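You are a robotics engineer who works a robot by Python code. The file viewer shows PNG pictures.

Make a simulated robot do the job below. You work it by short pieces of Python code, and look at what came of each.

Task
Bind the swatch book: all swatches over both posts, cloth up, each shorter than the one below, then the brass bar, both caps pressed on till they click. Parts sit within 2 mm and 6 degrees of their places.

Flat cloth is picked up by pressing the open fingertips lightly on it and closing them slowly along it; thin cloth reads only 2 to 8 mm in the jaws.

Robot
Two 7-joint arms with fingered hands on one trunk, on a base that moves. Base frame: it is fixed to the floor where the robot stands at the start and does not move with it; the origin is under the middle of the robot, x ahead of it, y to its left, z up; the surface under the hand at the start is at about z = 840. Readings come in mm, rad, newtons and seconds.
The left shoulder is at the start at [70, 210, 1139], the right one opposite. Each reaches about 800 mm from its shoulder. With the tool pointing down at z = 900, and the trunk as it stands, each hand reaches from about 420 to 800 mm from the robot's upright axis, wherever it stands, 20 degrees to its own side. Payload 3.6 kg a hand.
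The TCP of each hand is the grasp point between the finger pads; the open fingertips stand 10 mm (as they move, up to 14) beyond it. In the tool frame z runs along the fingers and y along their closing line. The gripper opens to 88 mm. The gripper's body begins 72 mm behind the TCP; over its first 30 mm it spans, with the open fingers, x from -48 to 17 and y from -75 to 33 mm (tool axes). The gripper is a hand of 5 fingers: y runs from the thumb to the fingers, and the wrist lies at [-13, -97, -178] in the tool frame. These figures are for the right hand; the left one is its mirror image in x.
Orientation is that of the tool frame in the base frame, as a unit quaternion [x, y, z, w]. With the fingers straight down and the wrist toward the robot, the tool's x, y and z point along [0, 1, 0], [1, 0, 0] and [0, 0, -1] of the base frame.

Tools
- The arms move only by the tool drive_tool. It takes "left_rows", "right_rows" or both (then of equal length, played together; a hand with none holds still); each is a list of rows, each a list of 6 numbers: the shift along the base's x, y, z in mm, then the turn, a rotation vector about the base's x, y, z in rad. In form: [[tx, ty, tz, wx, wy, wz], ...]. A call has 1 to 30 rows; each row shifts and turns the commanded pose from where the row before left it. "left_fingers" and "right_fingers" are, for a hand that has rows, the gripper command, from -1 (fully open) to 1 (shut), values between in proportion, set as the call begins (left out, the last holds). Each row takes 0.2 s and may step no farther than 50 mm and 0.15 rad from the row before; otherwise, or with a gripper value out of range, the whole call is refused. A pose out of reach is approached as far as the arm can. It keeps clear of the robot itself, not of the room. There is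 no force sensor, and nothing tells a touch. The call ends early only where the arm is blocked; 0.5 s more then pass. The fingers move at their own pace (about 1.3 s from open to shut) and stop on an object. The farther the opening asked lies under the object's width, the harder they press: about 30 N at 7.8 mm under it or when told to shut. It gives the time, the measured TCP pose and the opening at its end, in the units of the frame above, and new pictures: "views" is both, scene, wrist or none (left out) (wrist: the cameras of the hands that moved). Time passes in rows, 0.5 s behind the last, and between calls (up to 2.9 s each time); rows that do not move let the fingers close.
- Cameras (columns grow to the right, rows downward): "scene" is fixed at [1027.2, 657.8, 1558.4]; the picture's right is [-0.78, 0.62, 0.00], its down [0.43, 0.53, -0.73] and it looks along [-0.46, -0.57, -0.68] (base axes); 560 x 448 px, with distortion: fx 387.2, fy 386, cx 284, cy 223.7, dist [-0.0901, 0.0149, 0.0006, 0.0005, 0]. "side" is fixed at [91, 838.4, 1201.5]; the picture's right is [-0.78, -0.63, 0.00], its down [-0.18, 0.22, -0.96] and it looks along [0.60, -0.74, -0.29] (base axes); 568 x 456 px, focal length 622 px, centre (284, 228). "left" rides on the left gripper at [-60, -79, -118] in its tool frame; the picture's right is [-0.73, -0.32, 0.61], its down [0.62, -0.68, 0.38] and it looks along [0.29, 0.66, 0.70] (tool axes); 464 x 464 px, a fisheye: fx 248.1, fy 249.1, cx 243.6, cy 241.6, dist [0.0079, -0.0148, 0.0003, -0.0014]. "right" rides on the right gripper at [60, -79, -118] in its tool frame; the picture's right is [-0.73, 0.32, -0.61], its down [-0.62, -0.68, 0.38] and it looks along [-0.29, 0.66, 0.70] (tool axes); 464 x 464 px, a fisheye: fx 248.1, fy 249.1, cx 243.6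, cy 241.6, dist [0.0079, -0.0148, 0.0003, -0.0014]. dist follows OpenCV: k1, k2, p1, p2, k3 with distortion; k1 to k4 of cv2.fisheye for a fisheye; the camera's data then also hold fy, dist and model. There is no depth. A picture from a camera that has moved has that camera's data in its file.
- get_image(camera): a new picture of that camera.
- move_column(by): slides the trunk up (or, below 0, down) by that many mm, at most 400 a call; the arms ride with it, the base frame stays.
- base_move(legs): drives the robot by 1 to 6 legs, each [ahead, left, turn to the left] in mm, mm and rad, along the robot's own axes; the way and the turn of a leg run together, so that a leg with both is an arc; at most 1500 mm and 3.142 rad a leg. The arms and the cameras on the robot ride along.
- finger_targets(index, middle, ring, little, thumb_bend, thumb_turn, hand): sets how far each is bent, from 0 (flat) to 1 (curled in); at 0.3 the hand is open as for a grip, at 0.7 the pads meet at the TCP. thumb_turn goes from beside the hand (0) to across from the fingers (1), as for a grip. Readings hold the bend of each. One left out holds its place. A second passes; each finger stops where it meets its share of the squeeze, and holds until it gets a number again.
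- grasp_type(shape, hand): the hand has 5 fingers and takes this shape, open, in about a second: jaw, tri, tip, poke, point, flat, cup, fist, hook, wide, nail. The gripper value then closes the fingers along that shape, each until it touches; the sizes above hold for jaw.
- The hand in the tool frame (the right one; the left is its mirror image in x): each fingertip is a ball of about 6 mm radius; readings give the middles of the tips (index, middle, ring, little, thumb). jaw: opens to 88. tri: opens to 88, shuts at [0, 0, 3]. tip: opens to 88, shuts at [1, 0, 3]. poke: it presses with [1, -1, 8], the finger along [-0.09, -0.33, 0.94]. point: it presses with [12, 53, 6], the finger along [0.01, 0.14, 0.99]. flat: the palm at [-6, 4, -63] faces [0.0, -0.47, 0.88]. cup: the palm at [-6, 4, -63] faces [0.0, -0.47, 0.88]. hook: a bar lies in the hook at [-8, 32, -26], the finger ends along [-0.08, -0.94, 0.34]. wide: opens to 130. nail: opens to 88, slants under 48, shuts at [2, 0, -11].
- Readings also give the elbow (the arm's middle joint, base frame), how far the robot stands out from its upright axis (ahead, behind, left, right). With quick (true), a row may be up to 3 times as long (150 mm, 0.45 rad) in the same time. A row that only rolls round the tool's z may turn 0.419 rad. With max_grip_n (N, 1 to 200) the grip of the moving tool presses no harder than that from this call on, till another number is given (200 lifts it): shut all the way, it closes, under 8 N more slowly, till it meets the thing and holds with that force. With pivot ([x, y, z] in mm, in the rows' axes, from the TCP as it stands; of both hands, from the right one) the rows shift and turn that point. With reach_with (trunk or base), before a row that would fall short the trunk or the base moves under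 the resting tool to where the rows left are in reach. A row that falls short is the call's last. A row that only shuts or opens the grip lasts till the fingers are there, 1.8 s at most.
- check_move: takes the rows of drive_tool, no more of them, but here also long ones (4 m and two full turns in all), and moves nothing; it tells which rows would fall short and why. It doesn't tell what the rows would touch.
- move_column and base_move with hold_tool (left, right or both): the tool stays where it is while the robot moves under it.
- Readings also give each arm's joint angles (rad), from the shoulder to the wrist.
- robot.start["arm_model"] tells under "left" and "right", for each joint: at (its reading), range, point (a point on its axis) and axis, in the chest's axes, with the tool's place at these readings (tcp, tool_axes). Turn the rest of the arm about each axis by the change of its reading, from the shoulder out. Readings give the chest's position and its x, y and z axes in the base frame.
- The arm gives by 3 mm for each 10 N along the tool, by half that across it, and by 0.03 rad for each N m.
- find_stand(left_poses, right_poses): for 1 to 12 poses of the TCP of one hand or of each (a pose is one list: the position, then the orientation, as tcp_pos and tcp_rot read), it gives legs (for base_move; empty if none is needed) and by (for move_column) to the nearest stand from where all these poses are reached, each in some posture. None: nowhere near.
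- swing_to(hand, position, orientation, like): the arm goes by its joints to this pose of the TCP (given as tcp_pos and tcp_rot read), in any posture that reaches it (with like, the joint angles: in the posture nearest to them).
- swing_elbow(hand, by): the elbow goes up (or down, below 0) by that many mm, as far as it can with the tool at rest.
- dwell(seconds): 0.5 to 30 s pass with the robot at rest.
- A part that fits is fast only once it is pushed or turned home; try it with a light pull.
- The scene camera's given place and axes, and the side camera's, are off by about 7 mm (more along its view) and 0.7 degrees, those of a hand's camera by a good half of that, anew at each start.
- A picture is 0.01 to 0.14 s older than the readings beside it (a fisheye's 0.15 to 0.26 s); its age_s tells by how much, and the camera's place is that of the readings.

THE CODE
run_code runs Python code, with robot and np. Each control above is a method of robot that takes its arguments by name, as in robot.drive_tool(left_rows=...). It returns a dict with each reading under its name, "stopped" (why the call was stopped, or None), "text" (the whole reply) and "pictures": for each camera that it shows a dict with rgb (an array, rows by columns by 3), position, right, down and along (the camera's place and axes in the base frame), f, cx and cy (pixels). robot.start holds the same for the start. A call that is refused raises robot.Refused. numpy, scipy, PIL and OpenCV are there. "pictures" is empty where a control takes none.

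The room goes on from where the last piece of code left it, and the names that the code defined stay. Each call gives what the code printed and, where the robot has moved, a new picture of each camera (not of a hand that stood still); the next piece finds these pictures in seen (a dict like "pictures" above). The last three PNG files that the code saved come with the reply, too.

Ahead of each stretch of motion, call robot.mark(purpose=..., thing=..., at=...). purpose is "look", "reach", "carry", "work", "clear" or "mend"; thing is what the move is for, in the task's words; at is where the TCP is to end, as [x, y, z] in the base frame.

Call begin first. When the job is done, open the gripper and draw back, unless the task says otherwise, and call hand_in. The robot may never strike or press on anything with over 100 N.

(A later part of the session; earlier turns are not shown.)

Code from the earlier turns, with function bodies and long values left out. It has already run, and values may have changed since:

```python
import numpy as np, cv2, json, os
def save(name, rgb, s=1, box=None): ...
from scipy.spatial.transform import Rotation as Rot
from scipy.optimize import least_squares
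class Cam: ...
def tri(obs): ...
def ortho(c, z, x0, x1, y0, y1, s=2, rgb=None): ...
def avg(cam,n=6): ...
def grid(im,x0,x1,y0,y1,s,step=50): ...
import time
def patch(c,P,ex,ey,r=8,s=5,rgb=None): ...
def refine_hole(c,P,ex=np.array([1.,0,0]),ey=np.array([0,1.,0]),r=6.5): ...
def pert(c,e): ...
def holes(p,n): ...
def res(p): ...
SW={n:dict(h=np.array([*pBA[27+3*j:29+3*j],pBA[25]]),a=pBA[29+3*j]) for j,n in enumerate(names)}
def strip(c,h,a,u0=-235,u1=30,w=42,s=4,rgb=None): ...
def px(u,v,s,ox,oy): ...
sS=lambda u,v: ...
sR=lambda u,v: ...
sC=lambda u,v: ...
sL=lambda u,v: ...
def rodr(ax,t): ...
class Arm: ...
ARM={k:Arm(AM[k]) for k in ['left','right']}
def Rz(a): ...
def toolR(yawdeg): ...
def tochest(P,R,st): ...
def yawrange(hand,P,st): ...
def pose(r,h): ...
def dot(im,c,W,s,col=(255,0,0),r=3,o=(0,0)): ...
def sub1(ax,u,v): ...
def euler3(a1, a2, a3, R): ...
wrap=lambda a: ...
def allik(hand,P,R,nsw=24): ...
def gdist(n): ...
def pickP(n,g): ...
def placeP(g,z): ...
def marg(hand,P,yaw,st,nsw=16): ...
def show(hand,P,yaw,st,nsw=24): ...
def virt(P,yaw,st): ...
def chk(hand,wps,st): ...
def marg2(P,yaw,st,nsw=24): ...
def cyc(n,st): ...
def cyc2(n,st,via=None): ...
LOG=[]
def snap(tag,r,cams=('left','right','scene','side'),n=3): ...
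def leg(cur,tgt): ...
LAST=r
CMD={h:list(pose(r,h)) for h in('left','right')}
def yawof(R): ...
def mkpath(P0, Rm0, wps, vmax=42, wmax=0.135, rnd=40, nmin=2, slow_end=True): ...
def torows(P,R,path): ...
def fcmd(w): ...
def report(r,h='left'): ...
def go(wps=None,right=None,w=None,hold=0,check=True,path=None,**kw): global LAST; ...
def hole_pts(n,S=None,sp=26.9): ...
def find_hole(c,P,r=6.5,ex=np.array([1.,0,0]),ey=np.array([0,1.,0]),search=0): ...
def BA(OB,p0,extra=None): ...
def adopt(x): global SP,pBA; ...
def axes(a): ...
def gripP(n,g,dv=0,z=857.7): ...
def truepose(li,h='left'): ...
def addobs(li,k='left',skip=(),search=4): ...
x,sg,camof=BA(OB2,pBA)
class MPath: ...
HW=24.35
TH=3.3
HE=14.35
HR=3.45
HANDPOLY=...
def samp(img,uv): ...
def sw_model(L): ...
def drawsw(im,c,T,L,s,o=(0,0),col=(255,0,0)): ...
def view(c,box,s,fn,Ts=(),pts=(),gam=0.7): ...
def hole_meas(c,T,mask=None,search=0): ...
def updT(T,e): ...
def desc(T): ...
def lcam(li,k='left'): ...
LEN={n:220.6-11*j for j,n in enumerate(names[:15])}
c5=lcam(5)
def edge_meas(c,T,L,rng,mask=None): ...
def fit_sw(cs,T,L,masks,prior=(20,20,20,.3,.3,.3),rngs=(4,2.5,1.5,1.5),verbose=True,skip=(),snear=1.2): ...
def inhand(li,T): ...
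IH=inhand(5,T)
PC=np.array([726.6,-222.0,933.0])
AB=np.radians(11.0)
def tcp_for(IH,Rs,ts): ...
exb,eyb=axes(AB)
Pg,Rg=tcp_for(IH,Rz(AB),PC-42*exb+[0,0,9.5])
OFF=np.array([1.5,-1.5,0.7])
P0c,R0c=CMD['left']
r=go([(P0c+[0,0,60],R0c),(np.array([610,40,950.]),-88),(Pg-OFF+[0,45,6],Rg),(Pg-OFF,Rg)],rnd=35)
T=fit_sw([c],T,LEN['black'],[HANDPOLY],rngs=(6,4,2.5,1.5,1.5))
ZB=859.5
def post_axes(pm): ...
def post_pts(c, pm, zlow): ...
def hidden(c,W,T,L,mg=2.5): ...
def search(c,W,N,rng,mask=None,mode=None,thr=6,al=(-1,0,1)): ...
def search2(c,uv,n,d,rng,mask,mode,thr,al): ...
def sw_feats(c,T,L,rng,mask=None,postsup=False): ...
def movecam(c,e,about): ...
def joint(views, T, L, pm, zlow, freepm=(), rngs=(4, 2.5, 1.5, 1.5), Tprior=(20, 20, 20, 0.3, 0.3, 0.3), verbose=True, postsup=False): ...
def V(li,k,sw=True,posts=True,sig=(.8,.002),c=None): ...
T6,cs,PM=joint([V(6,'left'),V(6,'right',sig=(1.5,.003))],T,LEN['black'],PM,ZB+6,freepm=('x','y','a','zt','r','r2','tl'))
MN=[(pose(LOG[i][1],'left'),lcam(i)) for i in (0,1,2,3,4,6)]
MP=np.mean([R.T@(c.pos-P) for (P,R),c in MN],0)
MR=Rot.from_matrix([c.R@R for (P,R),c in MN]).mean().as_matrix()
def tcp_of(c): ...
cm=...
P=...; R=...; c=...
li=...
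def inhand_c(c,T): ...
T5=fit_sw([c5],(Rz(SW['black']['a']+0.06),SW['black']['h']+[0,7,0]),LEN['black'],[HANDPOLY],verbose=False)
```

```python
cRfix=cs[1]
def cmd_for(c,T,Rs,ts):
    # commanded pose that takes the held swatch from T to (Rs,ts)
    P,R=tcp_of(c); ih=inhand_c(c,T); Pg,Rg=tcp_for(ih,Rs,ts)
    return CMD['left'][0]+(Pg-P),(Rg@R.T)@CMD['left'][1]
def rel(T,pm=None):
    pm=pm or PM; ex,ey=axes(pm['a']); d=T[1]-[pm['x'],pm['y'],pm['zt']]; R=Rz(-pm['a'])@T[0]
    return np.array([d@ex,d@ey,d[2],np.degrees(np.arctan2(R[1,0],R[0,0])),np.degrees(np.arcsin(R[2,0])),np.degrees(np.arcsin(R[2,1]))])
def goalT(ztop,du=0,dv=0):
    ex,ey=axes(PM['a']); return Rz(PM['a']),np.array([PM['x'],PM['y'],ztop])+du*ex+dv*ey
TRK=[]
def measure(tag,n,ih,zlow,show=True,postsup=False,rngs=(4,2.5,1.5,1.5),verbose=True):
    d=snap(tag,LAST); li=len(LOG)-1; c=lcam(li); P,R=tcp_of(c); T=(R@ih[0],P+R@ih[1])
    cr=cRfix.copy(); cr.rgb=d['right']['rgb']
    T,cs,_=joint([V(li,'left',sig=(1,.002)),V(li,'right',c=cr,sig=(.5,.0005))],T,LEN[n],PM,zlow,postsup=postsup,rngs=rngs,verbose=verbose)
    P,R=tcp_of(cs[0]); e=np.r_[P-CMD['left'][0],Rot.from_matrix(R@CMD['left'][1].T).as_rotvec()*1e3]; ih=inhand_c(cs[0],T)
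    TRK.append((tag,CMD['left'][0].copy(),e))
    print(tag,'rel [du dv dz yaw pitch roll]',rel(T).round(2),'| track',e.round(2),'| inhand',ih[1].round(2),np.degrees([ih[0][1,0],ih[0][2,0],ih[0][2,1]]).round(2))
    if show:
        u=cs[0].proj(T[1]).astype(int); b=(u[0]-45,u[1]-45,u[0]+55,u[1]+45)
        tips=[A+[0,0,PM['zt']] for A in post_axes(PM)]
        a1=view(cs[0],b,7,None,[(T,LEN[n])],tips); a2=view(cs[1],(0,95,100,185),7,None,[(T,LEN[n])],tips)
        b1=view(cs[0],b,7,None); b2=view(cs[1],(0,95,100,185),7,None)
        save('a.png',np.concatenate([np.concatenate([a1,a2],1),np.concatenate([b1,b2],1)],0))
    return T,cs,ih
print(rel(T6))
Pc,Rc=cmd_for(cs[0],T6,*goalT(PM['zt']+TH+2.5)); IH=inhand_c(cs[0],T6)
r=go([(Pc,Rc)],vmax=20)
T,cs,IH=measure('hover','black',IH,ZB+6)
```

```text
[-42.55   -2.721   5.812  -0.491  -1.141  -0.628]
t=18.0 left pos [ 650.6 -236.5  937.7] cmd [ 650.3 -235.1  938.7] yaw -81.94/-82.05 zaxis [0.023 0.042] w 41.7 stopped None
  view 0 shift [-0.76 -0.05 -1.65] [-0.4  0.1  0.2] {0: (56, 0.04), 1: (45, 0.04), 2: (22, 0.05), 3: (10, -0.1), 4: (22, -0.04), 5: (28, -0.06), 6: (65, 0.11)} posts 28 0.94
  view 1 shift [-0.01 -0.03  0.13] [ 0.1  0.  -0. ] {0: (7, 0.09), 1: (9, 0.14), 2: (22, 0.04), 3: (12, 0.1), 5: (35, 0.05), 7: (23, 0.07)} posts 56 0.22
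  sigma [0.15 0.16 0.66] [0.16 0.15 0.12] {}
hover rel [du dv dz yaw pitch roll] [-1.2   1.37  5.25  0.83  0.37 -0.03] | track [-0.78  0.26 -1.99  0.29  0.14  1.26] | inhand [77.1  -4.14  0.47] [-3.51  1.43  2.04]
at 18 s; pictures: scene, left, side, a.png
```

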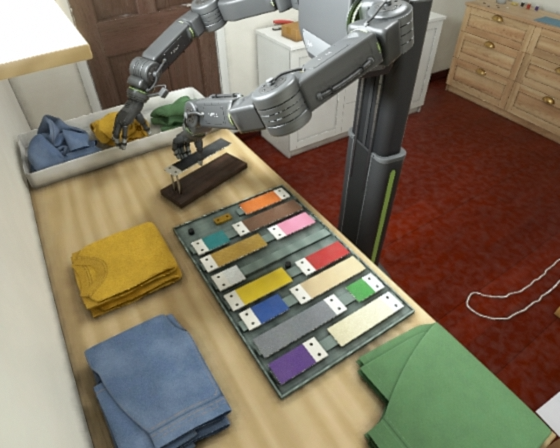

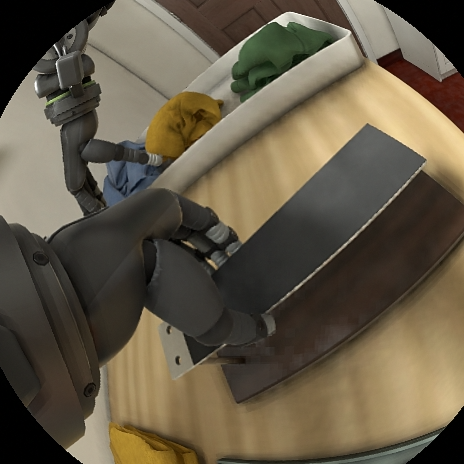

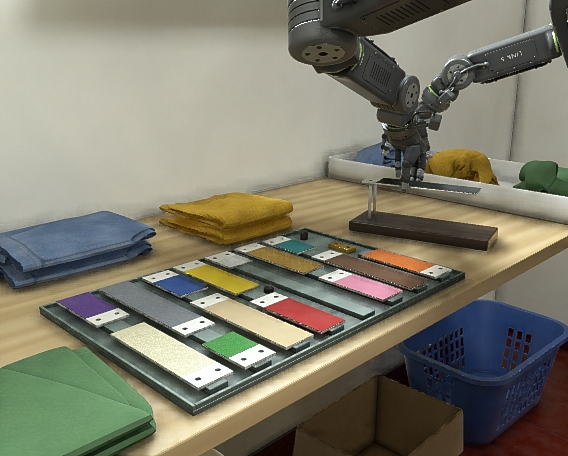

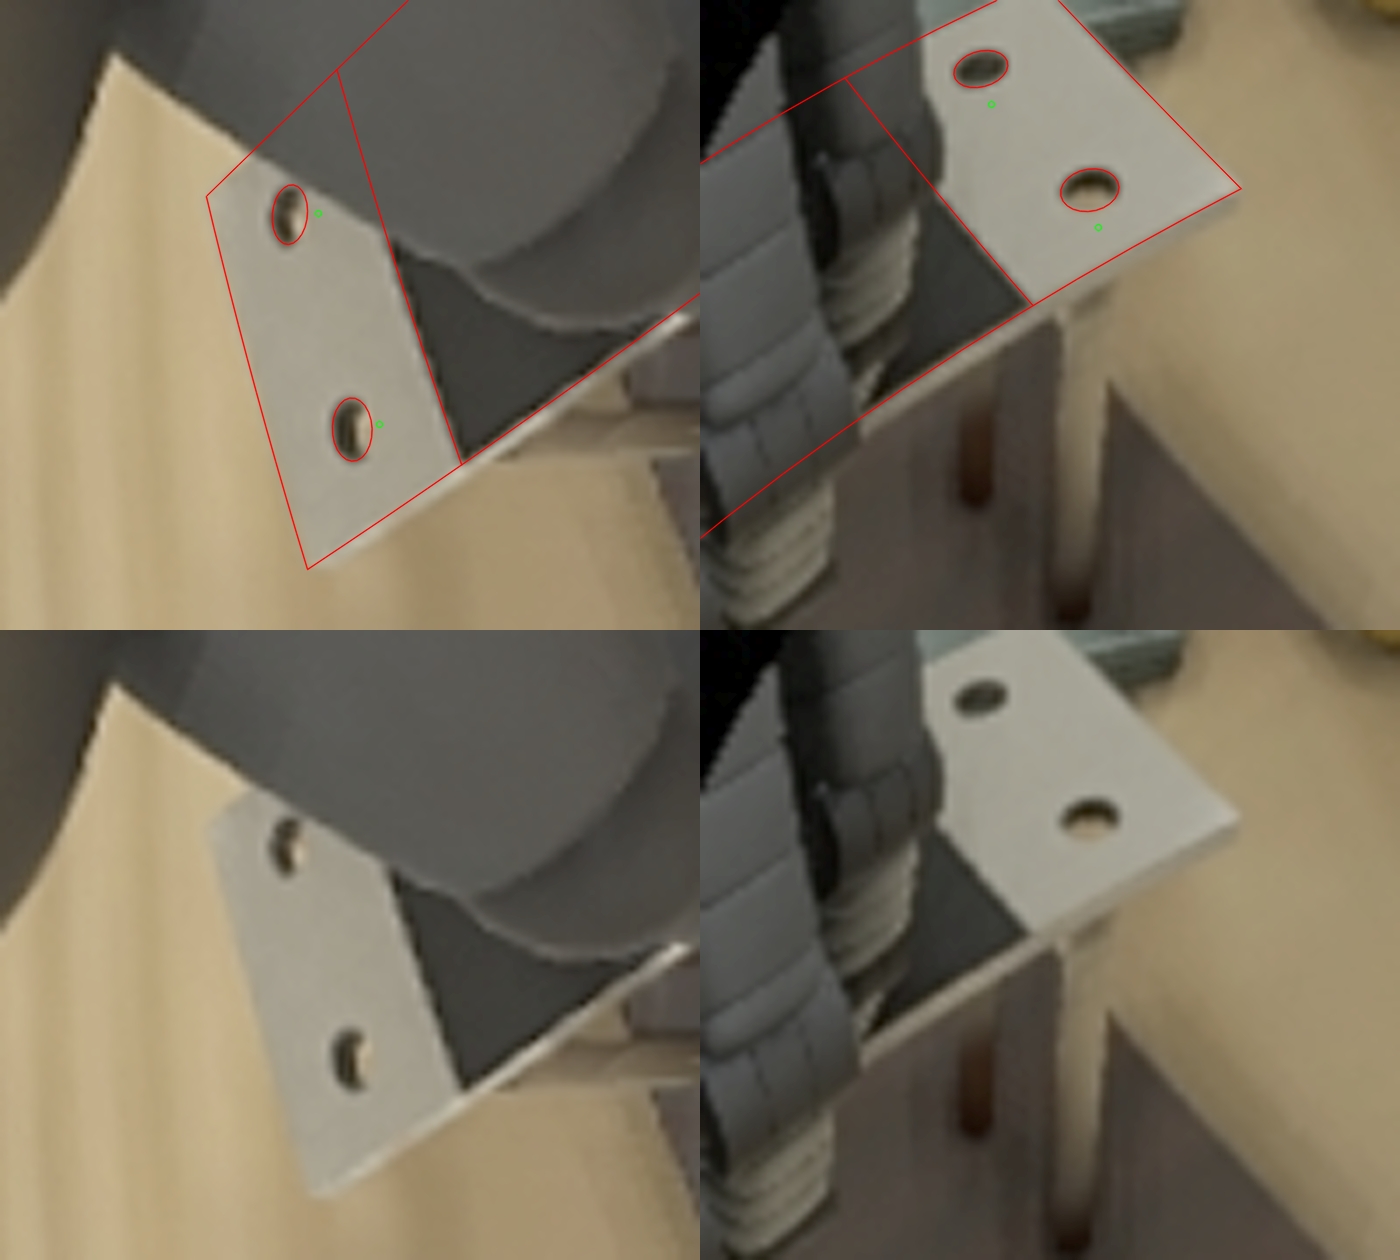

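```python
PM.update(bf=26.,bt=-241.,bl=49.,br=-49.,zb=859.5,z0=842.5)
def board_pts(c,pm):
    ex,ey=axes(pm['a']); O=np.array([pm['x'],pm['y'],0]); ez=np.array([0,0,1.]); cl=np.array([(c.pos-O)@ex,(c.pos-O)@ey]); W=[];N=[];tg=[]
    def add(u,v,n,near,t):
        W.append(O+u*ex+v*ey+ez*(pm['z0'] if near else pm['zb'])); N.append(n); tg.append(t)
    for v in np.arange(-43,43.1,3.):
        add(pm['bf'],v,ex,cl[0]>26,ey); add(pm['bt'],v,-ex,cl[0]<-241,ey)
    for u in np.arange(-234,20,4.):
        add(u,pm['bl'],ey,cl[1]>49,ex); add(u,pm['br'],-ey,cl[1]<-49,ex)
    return np.array(W),np.array(N),np.array(tg)
def board_search(c,pm,rng,mask,T,L,occ=None):
    W,N,tg=board_pts(c,pm); uv=c.proj(W); d=c.proj(W+.3*tg)-uv; d/=np.linalg.norm(d,axis=1,keepdims=True); n=np.c_[-d[:,1],d[:,0]]
    n*=np.sign(((c.proj(W+.3*N)-uv)*n).sum(1))[:,None]
    ok,m,n=search2(c,uv,n,d,rng,mask,np.full(len(W),3),7,(-1.6,-.8,0,.8,1.6))
    ok&=~hidden(c,W,T,L,5)
    for A in post_axes(pm):
        s=c.proj(np.array([A+[0,0,z] for z in np.arange(860,934,2.)])); ok&=np.linalg.norm(uv[:,None]-s[None],axis=2).min(1)>7
    if occ is not None: ok&=~hidden(c,W,*occ,5)
    return ok,m,n
def joint(views,T,L,pm,zlow,freepm=(),rngs=(4,2.5,1.5,1.5),Tprior=(20,20,20,.3,.3,.3),verbose=True,postsup=False,occ=None):
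    nv=len(views); xx=np.zeros(6+6*nv+len(freepm)); T0=T
    def unpack(x):
        p=dict(pm)
        for i,k in enumerate(freepm): p[k]=pm[k]+x[6+6*nv+i]
        return (updT(T0,x[:6]) if T0 is not None else None),[movecam(v['c'],x[6+6*i:12+6*i],v['about']) if v['sig'] else v['c'] for i,v in enumerate(views)],p
    for rng in rngs:
        T,cs,p=unpack(xx); FS=[];PS=[];BS=[]
        for v,c in zip(views,cs):
            FS.append(sw_feats(c,T,L,rng,v['mask'],postsup) if v['sw'] else None)
            if v['posts']:
                W,N=post_pts(c,p,zlow); ok,m,n=search(c,W,N,min(rng,2.5),v['mask'],thr=5,al=(-.6,0,.6))
                if v['sw']: ok&=~hidden(c,W,T,L,v.get('pmg',4))
                PS.append((ok,m,n))
            else: PS.append(None)
            BS.append(board_search(c,p,rng,v['mask'],T if v['sw'] else None,L,occ) if v.get('board',True) else None)
        def parts(x):
            T,cs,p=unpack(x); out=[]
            for c,F,Pp,B in zip(cs,FS,PS,BS):
                a=((c.proj(F['P']@T[0].T+T[1])-F['m'])*F['n']).sum(1) if F and len(F['P']) else np.zeros(0)
                b=((c.proj(post_pts(c,p,zlow)[0])-Pp[1])*Pp[2]).sum(1)[Pp[0]] if Pp else np.zeros(0)
                e=((c.proj(board_pts(c,p)[0])-B[1])*B[2]).sum(1)[B[0]] if B else np.zeros(0)
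                out.append((a,b,e))
            return out
        def f(x):
            r=[]
            for (a,b,e),F in zip(parts(x),FS):
                if len(a): r.append(a/F['sig'])
                r.append(b/.45); r.append(e/.5)
            r.append(x[:6]/np.array(Tprior))
            for i,v in enumerate(views): r.append(x[6+6*i:12+6*i]/np.repeat(v['sig'] or (1,1),3))
            r.append(x[6+6*nv:]/3); return np.concatenate(r)
        xs=np.r_[np.tile([1,1,1,.005,.005,.005],nv+1),[.01 if k=='a' else 1 for k in freepm]]
        s=least_squares(f,xx,loss='cauchy' if rng<2 else 'soft_l1',x_scale=xs,max_nfev=20); xx=s.x
    T,cs,p=unpack(xx); sg=np.sqrt(np.diag(np.linalg.pinv(s.jac.T@s.jac)))
    if verbose:
        md=lambda b:(len(b),round(float(np.median(np.abs(b))),2)) if len(b) else ''
        for i,((a,b,e),F) in enumerate(zip(parts(xx),FS)):
            print('  view',i,'shift',xx[6+6*i:9+6*i].round(2),(xx[9+6*i:12+6*i]*1e3).round(1),{int(k):(int((F['tag']==k).sum()),round(float(np.median(a[F['tag']==k])),2)) for k in set(F['tag'])} if F else '','posts',md(b),'board',md(e))
        print('  sigma',sg[:3].round(2),np.degrees(sg[3:6]).round(2),{k:(round(float(p[k]),4),round(float(sg[6+6*nv+i]),3)) for i,k in enumerate(freepm)})
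    return T,cs,p
def handmask(c,P,R,tips):
    m=MPath([(0,0),(0,1),(1,0)])
    for t in tips:
        for k in np.arange(0,110,3.):
            W=P+R@(np.array(t)+[0,0,-k]); uv=c.proj(W); rad=(9+min(k,30)*.17)*c.fx*1.08/np.linalg.norm(W-c.pos)
            if np.abs(uv).max()<2000: cv2.circle(m.m,(int(uv[0]),int(uv[1])),int(rad+1),1,-1)
    return m
vR6=V(6,'right',sig=(1.2,.003)); vR6['mask']=handmask(vR6['c'],*pose(LOG[6][1],'left'),LOG[6][1]['left_fingertips'])
vs=[V(6,'left'),vR6,V(0,'right',sw=False,c=camof(x,0,'right'),sig=(1,.002)),V(1,'right',sw=False,c=camof(x,1,'right'),sig=(1,.002)),V(3,'left',sw=False,posts=False,c=camof(x,3,'left'),sig=(.3,.0007))]
t0=time.time()
T6,cs6,PM=joint(vs,T6,LEN['black'],PM,ZB+6,freepm=('x','y','a','zt','bf','bt','bl','br','zb','z0'),rngs=(4,3,2,1.5)); print(time.time()-t0)
print(rel(T6),inhand_c(cs6[0],T6)); cRfix=cs6[1]
view(cs6[0],(130,170,464,440),3,'b.png',[(T6,LEN['black'])],pts=board_pts(cs6[0],PM)[0])
view(cs6[1],(0,95,120,300),5,'c.png',[(T6,LEN['black'])],pts=board_pts(cs6[1],PM)[0])
def measure(tag,n,ih,zlow,show=True,postsup=False,rngs=(4,2.5,1.5,1.5),verbose=True,li=None,lposts=None):
    if li is None: snap(tag,LAST); li=len(LOG)-1
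    d=LOG[li][2]; c=lcam(li); P,R=tcp_of(c); T=(R@ih[0],P+R@ih[1])
    cr=cRfix.copy(); cr.rgb=d['right']['rgb']; vr=V(li,'right',c=cr,sig=(.5,.0005)); vr['mask']=handmask(cr,P,R,LOG[li][1]['left_fingertips']); vr['pmg']=7
    if lposts is None: lposts=rel(T)[0]<-20
    T,cs,_=joint([V(li,'left',sig=(1,.002),posts=lposts),vr],T,LEN[n],PM,zlow,postsup=postsup,rngs=rngs,verbose=verbose)
    P,R=tcp_of(cs[0]); e=np.r_[P-CMD['left'][0],Rot.from_matrix(R@CMD['left'][1].T).as_rotvec()*1e3]; ih=inhand_c(cs[0],T)
    TRK.append((tag,CMD['left'][0].copy(),e))
    print(tag,'rel [du dv dz yaw pitch roll]',rel(T).round(2),'| track',e.round(2),'| inhand',ih[1].round(2),np.degrees([ih[0][1,0],ih[0][2,0],ih[0][2,1]]).round(2))
    if show:
        u=cs[0].proj(T[1]).astype(int); b=(u[0]-45,u[1]-45,u[0]+55,u[1]+45); u=cs[1].proj(T[1]).astype(int); b_=(0,u[1]-45,100,u[1]+45)
        tips=[A+[0,0,PM['zt']] for A in post_axes(PM)]
        a1=view(cs[0],b,6,None,[(T,LEN[n])],tips); a2=view(cs[1],b_,6,None,[(T,LEN[n])],tips)
        b1=view(cs[0],b,6,None); b2=view(cs[1],b_,6,None)
        save('a.png',np.concatenate([np.concatenate([a1,a2],1),np.concatenate([b1,b2],1)],0))
    return T,cs,ih
T,cs,IH=measure('hover','black',IH,ZB+6,li=7,show=False)
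T_,cs_,IH_=measure('hover','black',IH,ZB+6,show=False)
print(LOG[6][1]['left_fingertips'],LOG[7][1]['left_fingertips'])
```

```text
view 0 shift [-0.27 -0.23 -2.25] [10.3 -0.2  0.6] {0: (55, -0.0), 1: (45, 0.06), 2: (22, 0.09), 3: (9, -0.18), 4: (22, -0.04), 5: (32, 0.0), 6: (67, 0.08)} posts (62, 0.28) board (68, 0.06)
  view 1 shift [-0.51 -0.53 -0.7 ] [ 1.  -2.6 -3.6] {2: (16, 0.11), 5: (20, 0.08), 7: (11, -0.0)} posts (101, 0.24) board (8, 0.23)
  view 2 shift [0.2  1.09 0.26] [-5.   0.   0.7]  posts (110, 0.19) board (140, 0.12)
  view 3 shift [ 1.24  0.64 -0.22] [-1.3 -0.3  0.6]  posts (90, 0.36) board (153, 0.09)
  view 4 shift [ 0.   -0.03  0.08] [-0.2 -0.1 -0. ]  posts  board (132, 0.03)
  sigma [0.51 0.71 0.65] [0.25 0.15 0.12] {'x': (726.6771, 0.556), 'y': (-221.2232, 0.736), 'a': (0.1853, 0.001), 'zt': (931.0885, 0.701), 'bf': (28.0613, 0.642), 'bt': (-239.3434, 0.41), 'bl': (48.9874, 0.249), 'br': (-49.9987, 0.402), 'zb': (860.0235, 0.583), 'z0': (842.1449, 0.567)}
10.556203126907349
[-42.819  -2.958   6.315  -0.408  -0.977   0.084] (array([[ 0.999, -0.047,  0.028],
       [-0.046, -0.998, -0.033],
       [ 0.029,  0.032, -0.999]]), array([77.76 , -2.941,  0.74 ]))
  view 0 shift [-0.99 -0.21 -1.92] [ 0.4 -1.2  0.8] {0: (56, 0.03), 1: (46, 0.04), 2: (22, 0.03), 3: (10, -0.12), 4: (22, -0.04), 5: (28, -0.08), 6: (65, 0.1)} posts  board (75, 0.05)
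  view 1 shift [-0.05  0.08  1.85] [ 0.   0.1 -0. ] {0: (3, 0.11), 1: (5, 0.02), 2: (22, 0.04), 3: (8, 0.17), 5: (26, 0.01), 7: (14, 0.07)} posts (47, 0.21) board (6, 0.51)
  sigma [0.18 0.2  0.25] [0.16 0.1  0.09] {}
hover rel [du dv dz yaw pitch roll] [-1.42  1.33  7.39  0.94  0.45  0.02] | track [-1.01  0.11 -2.26  1.11 -1.15  1.87] | inhand [77.1  -4.13  0.48] [-3.51  1.43  2.02]
  view 0 shift [-1.07 -0.29 -2.02] [ 0.9 -1.5  0.8] {0: (56, 0.04), 1: (46, 0.04), 2: (22, 0.04), 3: (10, -0.12), 4: (22, -0.04), 5: (28, -0.08), 6: (65, 0.1)} posts  board (77, 0.04)
  view 1 shift [-0.1  -0.04  1.75] [ 0.   0.1 -0. ] {0: (3, 0.14), 1: (5, 0.02), 2: (22, 0.06), 3: (8, 0.16), 5: (26, 0.03), 7: (14, 0.04)} posts (47, 0.2) board (11, 0.38)
  sigma [0.19 0.22 0.25] [0.17 0.1  0.09] {}
hover rel [du dv dz yaw pitch roll] [-1.49  1.24  7.29  0.93  0.46  0.05] | track [-1.09  0.03 -2.36  1.67 -1.48  1.86] | inhand [77.13 -4.11  0.52] [-3.5   1.45  2.01]
[[-5.1, 26.9, 4.5], [8.3, 26.5, 3.5], [23.0, 26.5, 0.3], [35.7, 23.1, -9.8], [0.1, -27.8, 2.0]] [[-5.1, 26.9, 4.5], [8.3, 26.5, 3.5], [23.0, 26.5, 0.3], [35.7, 23.1, -9.8], [-0.7, -27.8, 2.0]]
at 18 s; pictures: b.png, c.png
```

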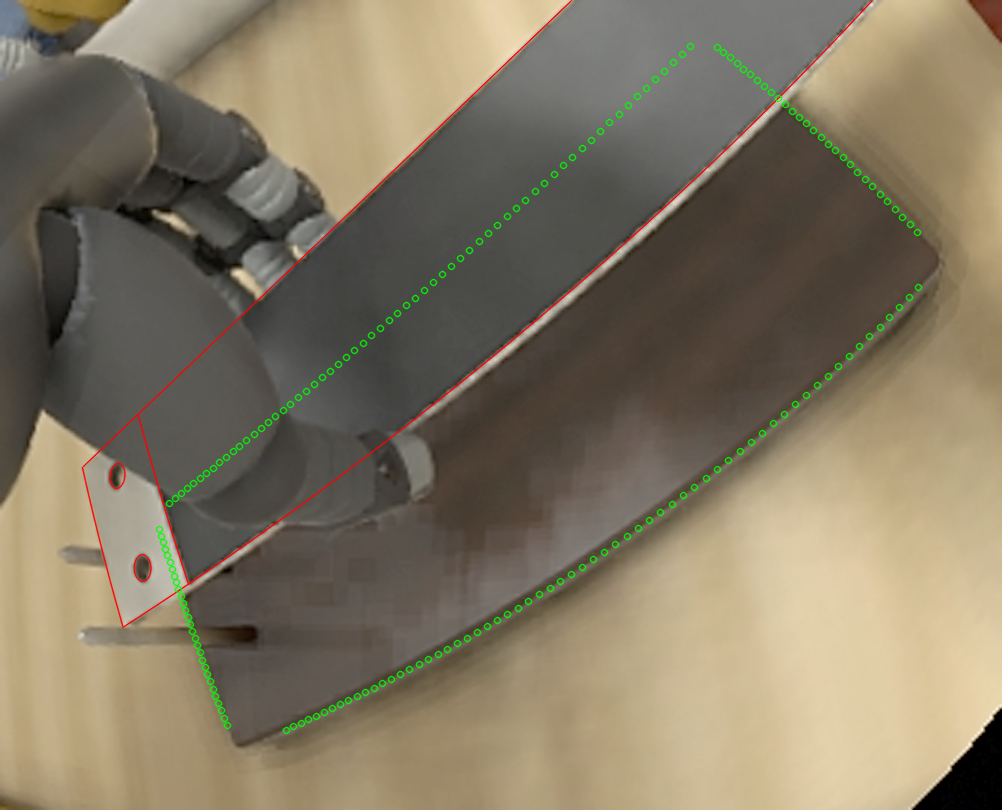

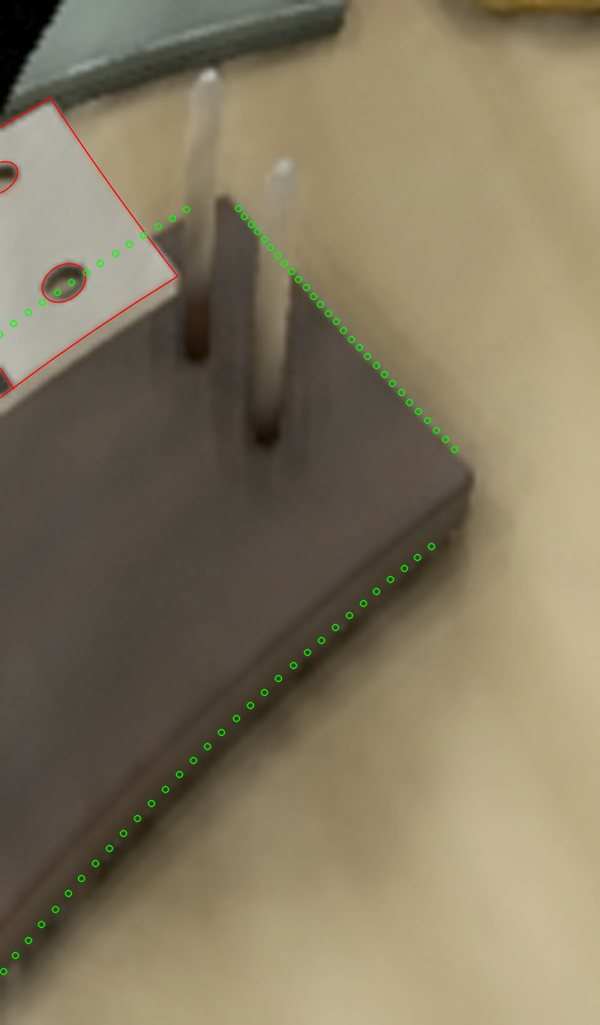

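```python
def rob(r,hard):
    return np.sign(r)*np.sqrt(np.log1p(r*r)) if hard else np.sign(r)*np.sqrt(2*(np.sqrt(1+r*r)-1))
def joint(views,T,L,pm,zlow,freepm=(),rngs=(4,2.5,1.5,1.5),Tprior=(20,20,20,.3,.3,.3),verbose=True,postsup=False,occ=None):
    nv=len(views); xx=np.zeros(6+6*nv+len(freepm)); T0=T
    def unpack(x):
        p=dict(pm)
        for i,k in enumerate(freepm): p[k]=pm[k]+x[6+6*nv+i]
        return (updT(T0,x[:6]) if T0 is not None else None),[movecam(v['c'],x[6+6*i:12+6*i],v['about']) if v['sig'] else v['c'] for i,v in enumerate(views)],p
    for rng in rngs:
        T,cs,p=unpack(xx); FS=[];PS=[];BS=[]
        for v,c in zip(views,cs):
            FS.append(sw_feats(c,T,L,rng,v['mask'],postsup) if v['sw'] else None)
            if v['posts']:
                W,N=post_pts(c,p,zlow); ok,m,n=search(c,W,N,min(rng,2.5),v['mask'],thr=5,al=(-.6,0,.6))
                if v['sw']: ok&=~hidden(c,W,T,L,v.get('pmg',4))
                PS.append((ok,m,n))
            else: PS.append(None)
            BS.append(board_search(c,p,rng,v['mask'],T if v['sw'] else None,L,occ) if v.get('board',True) else None)
        def parts(x):
            T,cs,p=unpack(x); out=[]
            for c,F,Pp,B in zip(cs,FS,PS,BS):
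                a=((c.proj(F['P']@T[0].T+T[1])-F['m'])*F['n']).sum(1) if F and len(F['P']) else np.zeros(0)
                b=((c.proj(post_pts(c,p,zlow)[0])-Pp[1])*Pp[2]).sum(1)[Pp[0]] if Pp else np.zeros(0)
                e=((c.proj(board_pts(c,p)[0])-B[1])*B[2]).sum(1)[B[0]] if B else np.zeros(0)
                out.append((a,b,e))
            return out
        def f(x):
            r=[]
            for (a,b,e),F in zip(parts(x),FS):
                if len(a): r.append(a/F['sig'])
                r.append(b/.45); r.append(e/.5)
            r=[rob(np.concatenate(r),rng<2)]
            r.append(x[:6]/np.array(Tprior))
            for i,v in enumerate(views): r.append(x[6+6*i:12+6*i]/np.repeat(v['sig'] or (1,1),3))
            r.append(x[6+6*nv:]/3); return np.concatenate(r)
        xs=np.r_[np.tile([1,1,1,.005,.005,.005],nv+1),[.01 if k=='a' else 1 for k in freepm]]
        s=least_squares(f,xx,x_scale=xs,max_nfev=20); xx=s.x
    T,cs,p=unpack(xx); sg=np.sqrt(np.diag(np.linalg.pinv(s.jac.T@s.jac)))
    if verbose:
        md=lambda b:(len(b),round(float(np.median(np.abs(b))),2)) if len(b) else ''
        for i,((a,b,e),F) in enumerate(zip(parts(xx),FS)):
            print('  view',i,'shift',xx[6+6*i:9+6*i].round(2),(xx[9+6*i:12+6*i]*1e3).round(1),{int(k):(int((F['tag']==k).sum()),round(float(np.median(a[F['tag']==k])),2)) for k in set(F['tag'])} if F else '','posts',md(b),'board',md(e))
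        print('  sigma',sg[:3].round(2),np.degrees(sg[3:6]).round(2),{k:(round(float(p[k]),4),round(float(sg[6+6*nv+i]),3)) for i,k in enumerate(freepm)})
    return T,cs,p
PM.update(zt=933.4,zb=859.5,z0=842.5)
vR6['board']=False
T6,cs6,PM=joint([V(6,'left',sig=(.7,.0012)),vR6],T6,LEN['black'],PM,ZB+6,freepm=('x','y','a','zt','bf','bt','bl'),rngs=(3,2,1.5,1.5))
print(rel(T6)); cRfix=cs6[1]
def measure(tag,n,ih,zlow,show=True,postsup=False,rngs=(4,2.5,1.5,1.5),verbose=True,li=None,pre=None):
    global cRfix
    if li is None: snap(tag,LAST); li=len(LOG)-1
    d=LOG[li][2]; c=lcam(li); P,R=tcp_of(c); T=(R@ih[0],P+R@ih[1])
    if pre is None: pre=rel(T)[0]<-20
    cr=cRfix.copy(); cr.rgb=d['right']['rgb']; vr=V(li,'right',c=cr,sig=(.7,.001) if pre else (.1,.0002),posts=pre); vr['mask']=handmask(cr,P,R,LOG[li][1]['left_fingertips']); vr['pmg']=5; vr['board']=False
    T,cs,_=joint([V(li,'left',sig=(1,.0015),posts=pre),vr],T,LEN[n],PM,zlow,postsup=postsup,rngs=rngs,verbose=verbose)
    if pre: cRfix=cs[1]
    P,R=tcp_of(cs[0]); e=np.r_[P-CMD['left'][0],Rot.from_matrix(R@CMD['left'][1].T).as_rotvec()*1e3]; ih=inhand_c(cs[0],T)
    TRK.append((tag,CMD['left'][0].copy(),e))
    print(tag,'rel [du dv dz yaw pitch roll]',rel(T).round(2),'| track',e.round(2),'| inhand',ih[1].round(2),np.degrees([ih[0][1,0],ih[0][2,0],ih[0][2,1]]).round(2))
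    if show:
        u=cs[0].proj(T[1]).astype(int); b=(u[0]-45,u[1]-45,u[0]+55,u[1]+45); u=cs[1].proj(T[1]).astype(int); b_=(0,u[1]-45,100,u[1]+45)
        tips=[A+[0,0,PM['zt']] for A in post_axes(PM)]
        a1=view(cs[0],b,6,None,[(T,LEN[n])],tips); a2=view(cs[1],b_,6,None,[(T,LEN[n])],tips)
        b1=view(cs[0],b,6,None); b2=view(cs[1],b_,6,None)
        save('a.png',np.concatenate([np.concatenate([a1,a2],1),np.concatenate([b1,b2],1)],0))
    return T,cs,ih
T,cs,IH=measure('hover','black',IH,ZB+6,li=7,show=False)
view(lcam(7,'side'),(350,160,430,230),12,'b.png',[(T,LEN['black'])],[A+[0,0,PM['zt']] for A in post_axes(PM)],gam=1)
```

```text
view 0 shift [-0.02  0.01 -0.37] [-0.6  0.3  0.3] {0: (56, -0.01), 1: (45, 0.07), 2: (22, 0.1), 3: (9, -0.18), 4: (22, -0.04), 5: (32, 0.01), 6: (64, 0.08)} posts (62, 0.15) board (71, 0.06)
  view 1 shift [ 0.07 -0.04  0.76] [ 1.4  0.1 -2.1] {2: (16, 0.1), 5: (20, 0.06), 7: (11, -0.03)} posts (99, 0.22) board 
  sigma [0.62 0.62 0.61] [0.16 0.13 0.1 ] {'x': (726.6664, 0.653), 'y': (-221.1637, 0.622), 'a': (0.1839, 0.001), 'zt': (933.3062, 0.653), 'bf': (29.6951, 0.768), 'bt': (-240.0735, 0.361), 'bl': (47.7316, 0.205)}
[-42.535  -2.872   5.816  -0.343  -1.102  -0.519]
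  view 0 shift [-1.02 -1.11 -1.07] [-0.7 -1.9 -0. ] {0: (56, 0.03), 1: (46, 0.05), 2: (22, 0.03), 3: (10, -0.22), 4: (22, -0.01), 5: (28, -0.07), 6: (64, 0.12)} posts  board (71, 0.05)
  view 1 shift [ 0.11 -0.02  0.06] [ 0.1 -0.  -0.1] {0: (3, 0.21), 1: (5, 0.24), 2: (22, 0.15), 3: (8, -0.08), 5: (26, -0.02), 7: (16, 0.26)} posts  board 
  sigma [0.16 0.14 0.17] [0.14 0.09 0.07] {}
hover rel [du dv dz yaw pitch roll] [-1.77  0.42  6.16  1.04  0.57 -0.14] | track [-1.04 -0.79 -1.41  0.05 -1.85  1.06] | inhand [76.94 -4.22  0.38] [-3.58  1.35  2.11]
at 18 s; pictures: b.png
```

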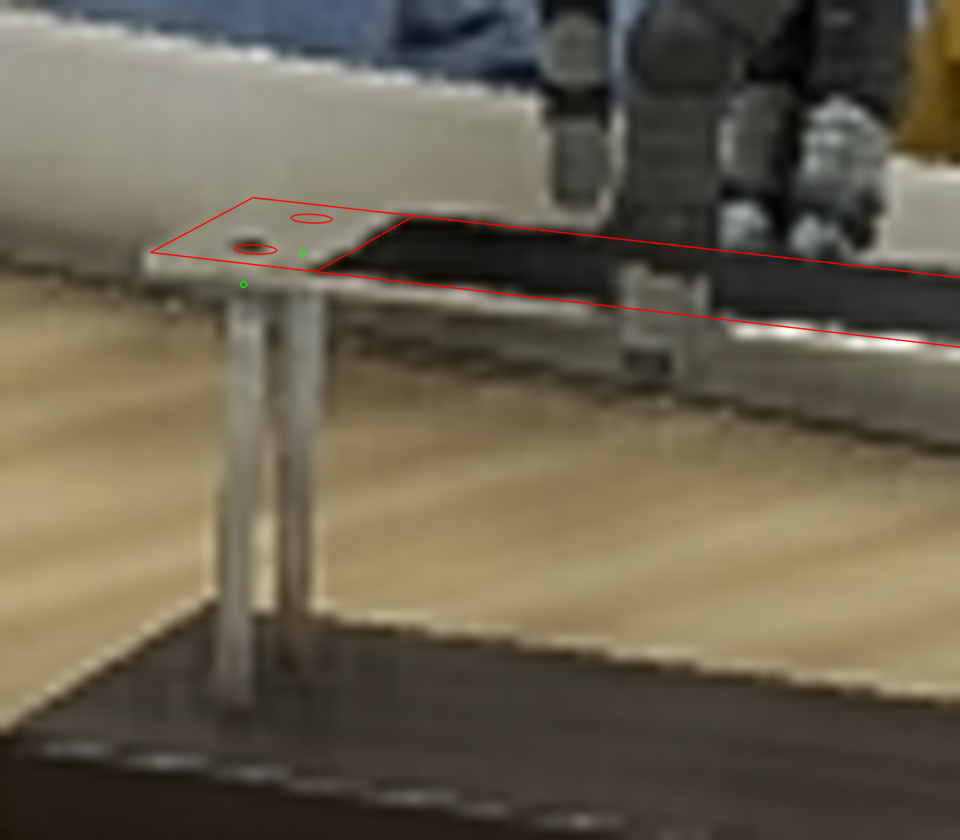

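```python
def flow(a,b,boxes):
    out=[]
    for x0,y0,x1,y1 in boxes:
        f=lambda im:(lambda g:g-cv2.GaussianBlur(g,(0,0),4))(np.log(im.astype(np.float32).mean(2)+8))
        A=f(a)[y0:y1,x0:x1]; B=f(b); W=np.array([[1,0,x0],[0,1,y0]],np.float32)
        try:
            cc,W=cv2.findTransformECC(A,B,W,cv2.MOTION_TRANSLATION,(3,50,1e-5),None,3); out.append((W[0,2]-x0,W[1,2]-y0,cc))
        except cv2.error: out.append((np.nan,np.nan,0))
    return np.array(out)
BX=[(85,180,105,205),(30,72,52,94),(85,75,125,105),(180,75,220,100),(130,10,170,35)]
for i in (3,4,5,7,8): print(i,LOG[i][0],flow(LOG[6][2]['right']['rgb'],LOG[i][2]['right']['rgb'],BX).round(2).tolist())
PM.update(zb=860.7,bf=28.5,bt=-239.4)
T6,cs6,PM=joint([V(6,'left',sig=(.7,.0012)),vR6],T6,LEN['black'],PM,ZB+6,freepm=('x','y','a','zt','bf','bt','bl'),rngs=(3,2,1.5,1.5)); cRfix=cs6[1]
T,cs,IH=measure('hover','black',IH,ZB+6,li=7,show=False)
```

```text
3 hover_black [[0.49, 0.71, 0.98], [0.24, -0.11, 0.99], [0.68, 0.12, 0.97], [0.51, 0.03, 0.99], [0.35, -0.17, 0.99]]
4 at_black [[0.32, 1.01, 0.97], [0.0, 0.3, 0.99], [0.44, 0.39, 0.97], [0.11, 0.22, 0.98], [0.2, -0.02, 1.0]]
5 grip_black [[0.45, 0.94, 0.98], [0.1, 0.3, 0.99], [0.51, 0.42, 0.97], [0.19, 0.22, 0.98], [0.27, 0.01, 1.0]]
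7 hover [[-0.25, 0.28, 0.98], [0.22, 0.02, 0.96], [-0.07, 0.12, 0.93], [-0.06, -0.06, 0.99], [0.02, -0.0, 1.0]]
8 hover [[-0.26, 0.27, 0.98], [0.23, -0.03, 0.96], [-0.06, 0.09, 0.93], [-0.05, -0.06, 0.99], [0.02, 0.0, 1.0]]
  view 0 shift [-0.03  0.   -0.29] [-0.6  0.2  0.3] {0: (56, -0.01), 1: (45, 0.07), 2: (22, 0.1), 3: (9, -0.18), 4: (22, -0.04), 5: (32, 0.01), 6: (64, 0.08)} posts (62, 0.15) board (71, 0.06)
  view 1 shift [ 0.08 -0.01  0.81] [ 1.5  0.1 -2.1] {2: (16, 0.1), 5: (20, 0.06), 7: (11, -0.03)} posts (99, 0.22) board 
  sigma [0.62 0.62 0.61] [0.16 0.13 0.1 ] {'x': (726.652, 0.653), 'y': (-221.1663, 0.622), 'a': (0.1839, 0.001), 'zt': (933.3978, 0.653), 'bf': (28.5643, 0.766), 'bt': (-239.702, 0.359), 'bl': (47.7108, 0.205)}
  view 0 shift [-1.1  -1.12 -0.92] [-0.8 -1.4 -0.1] {0: (56, 0.04), 1: (46, 0.05), 2: (22, 0.04), 3: (10, -0.21), 4: (22, -0.01), 5: (28, -0.07), 6: (65, 0.12)} posts  board (70, 0.06)
  view 1 shift [ 0.09 -0.02  0.05] [ 0.  -0.  -0.1] {0: (3, 0.21), 1: (5, 0.23), 2: (22, 0.14), 3: (8, -0.09), 5: (26, -0.02), 7: (16, 0.26)} posts  board 
  sigma [0.15 0.14 0.17] [0.14 0.09 0.07] {}
hover rel [du dv dz yaw pitch roll] [-1.81  0.41  6.15  1.03  0.52 -0.13] | track [-1.12 -0.8  -1.26 -0.06 -1.33  1.01] | inhand [76.98 -4.21  0.4 ] [-3.57  1.36  2.1 ]
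at 18 s; pictures: none, as the robot has not moved
```

```python
Pa,Ra=cmd_for(cs[0],T,*goalT(PM['zt']+5.3,-0.1,0.1)); Pb,Rb=cmd_for(cs[0],T,*goalT(PM['zt']-0.5,-0.1,0.1))
r=go(path=[(Pa,Ra),(Pa*.6+Pb*.4,Ra),(Pa*.25+Pb*.75,Ra),(Pb,Rb)])
T,cs,IH=measure('enter','black',IH,ZB+6,postsup=True); print(r['left_fingertips'])
```

```text
t=19.4 left pos [ 651.5 -235.1  934. ] cmd [ 651.76 -233.74  932.75] yaw -82.99/-83.10 zaxis [0.014 0.039] w 41.4 stopped None
  view 0 shift [ 0.94  1.26 -0.79] [-0.   1.8  0. ] {0: (56, 0.07), 1: (47, 0.07), 2: (22, -0.02), 3: (10, -0.13), 4: (22, -0.08), 6: (69, 0.14)} posts  board (50, 0.06)
  view 1 shift [-0.06  0.02  0.  ] [0. 0. 0.] {0: (4, 0.33), 1: (5, -0.09), 2: (22, -0.01), 3: (8, -0.14), 7: (14, -0.05)} posts  board 
  sigma [0.18 0.16 0.19] [0.16 0.11 0.08] {}
enter rel [du dv dz yaw pitch roll] [ 1.96  0.94  2.97 -0.17  1.6  -0.15] | track [ 0.36  0.61 -0.09 -2.6   3.71  1.24] | inhand [77.38 -4.03 -2.31] [-3.46 -0.55  2.16]
[[-5.1, 26.9, 4.5], [8.8, 26.1, 2.9], [23.0, 26.5, 0.3], [35.7, 23.1, -9.8], [-0.7, -27.8, 2.0]]
at 19 s; pictures: scene, left, side, a.png
```

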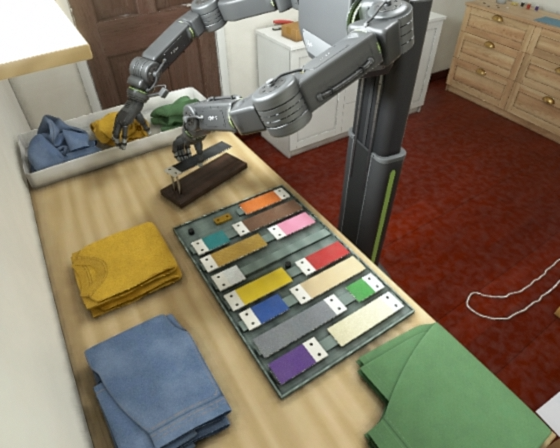

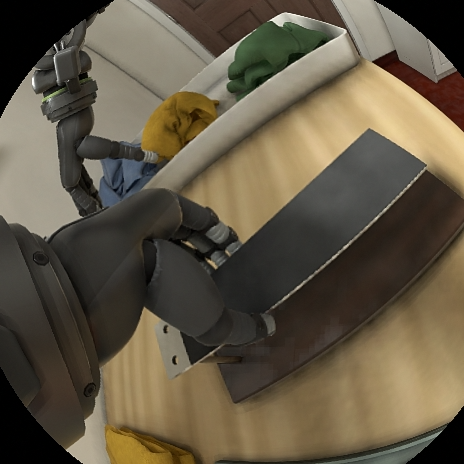

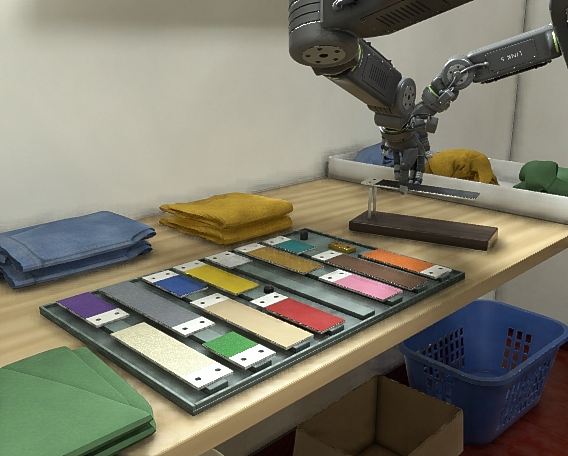

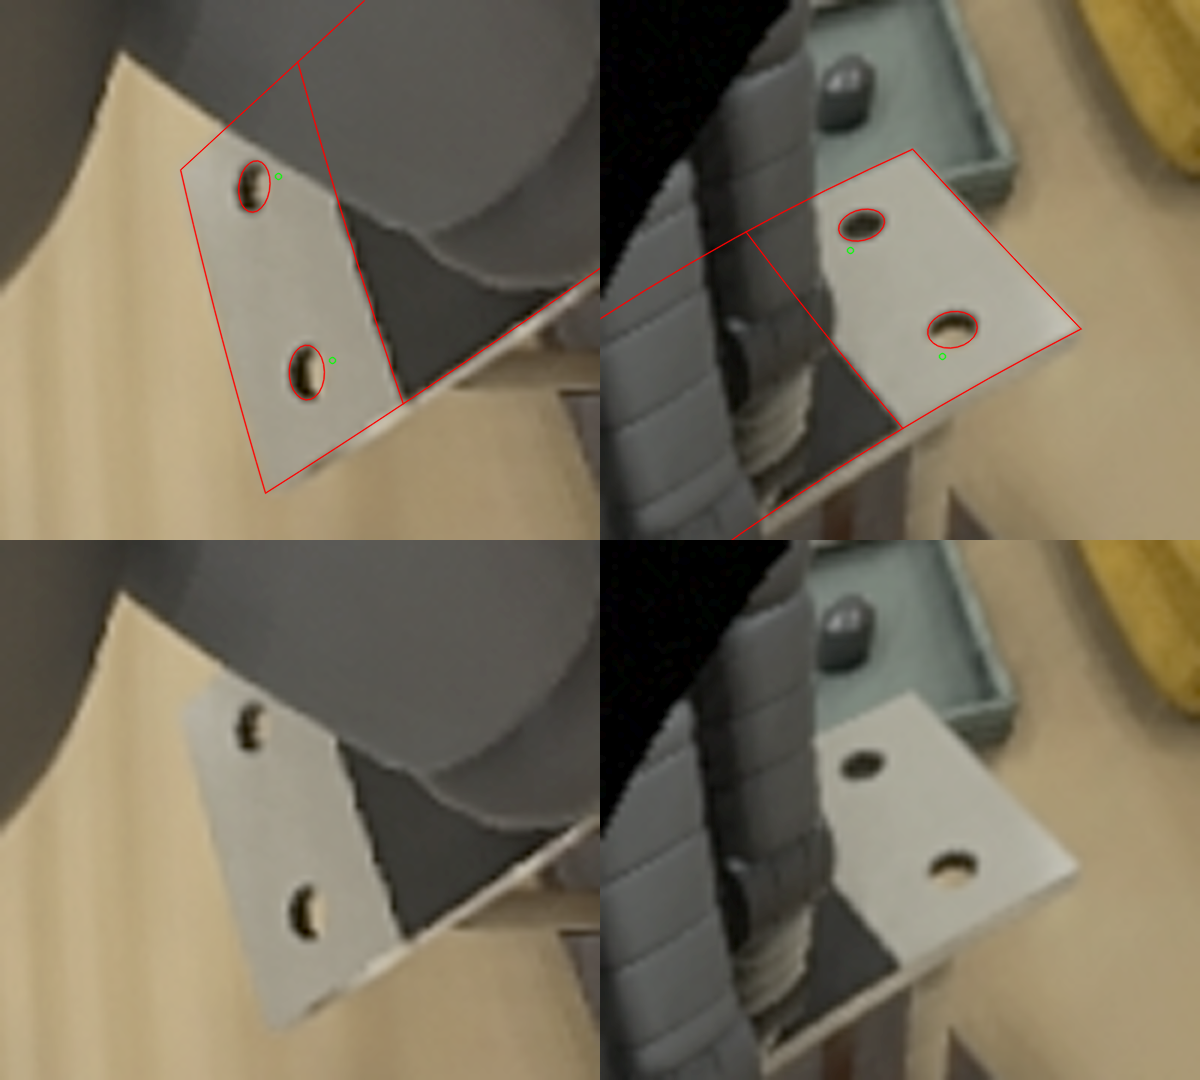

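```python
exb,eyb=axes(PM['a']); e=rel(T)
Pa=CMD['left'][0]-e[0]*exb-e[1]*eyb
r=go(path=[(CMD['left'][0]*.4+Pa*.6,CMD['left'][1]),(Pa,CMD['left'][1])])
T,cs,IH=measure('enter2','black',IH,ZB+6,postsup=True); print(r['left_fingertips'])
for l in LOG[6:]: print(l[0],l[1]['left_joint angles'],l[1]['chest position'])
```

```text
t=20.2 left pos [ 650.2 -235.3  933.8] cmd [ 650.01 -235.02  932.75] yaw -82.99/-83.10 zaxis [0.014 0.039] w 41.0 stopped None
  view 0 shift [0.38 1.23 0.22] [-0.5  2.2  0.9] {0: (55, 0.1), 1: (46, 0.06), 2: (22, 0.01), 3: (10, -0.07), 4: (22, -0.08), 6: (68, 0.12)} posts  board (71, 0.05)
  view 1 shift [-0.09  0.   -0.04] [-0.   0.   0.1] {0: (4, 0.17), 1: (5, -0.09), 2: (22, -0.07), 3: (7, -0.07), 7: (13, -0.02)} posts  board 
  sigma [0.18 0.16 0.19] [0.17 0.1  0.08] {}
enter2 rel [du dv dz yaw pitch roll] [ 1.43 -0.57  2.7  -0.64  0.15 -3.75] | track [ 1.57  1.32  0.24 -1.99  4.2   1.16] | inhand [77.54 -2.98 -1.78] [-2.94  0.86  5.8 ]
[[-5.9, 26.6, 3.5], [9.4, 24.9, 2.9], [23.0, 26.5, 0.3], [35.7, 23.1, -9.8], [0.0, -27.5, 2.5]]
pre_black [1.262, 0.344, -1.82, 1.644, 1.012, -0.653, 0.351] [189.3, -61.1, 1318.0]
hover [1.29, 0.349, -1.827, 1.532, 1.159, -0.616, 0.18] [189.5, -61.3, 1318.0]
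hover [1.29, 0.349, -1.827, 1.532, 1.159, -0.616, 0.18] [189.5, -61.3, 1318.0]
enter [1.283, 0.347, -1.831, 1.504, 1.216, -0.6, 0.112] [189.5, -61.1, 1318.0]
enter2 [1.283, 0.346, -1.831, 1.508, 1.21, -0.6, 0.119] [189.4, -61.2, 1318.0]
at 20 s; pictures: scene, side, a.png
```

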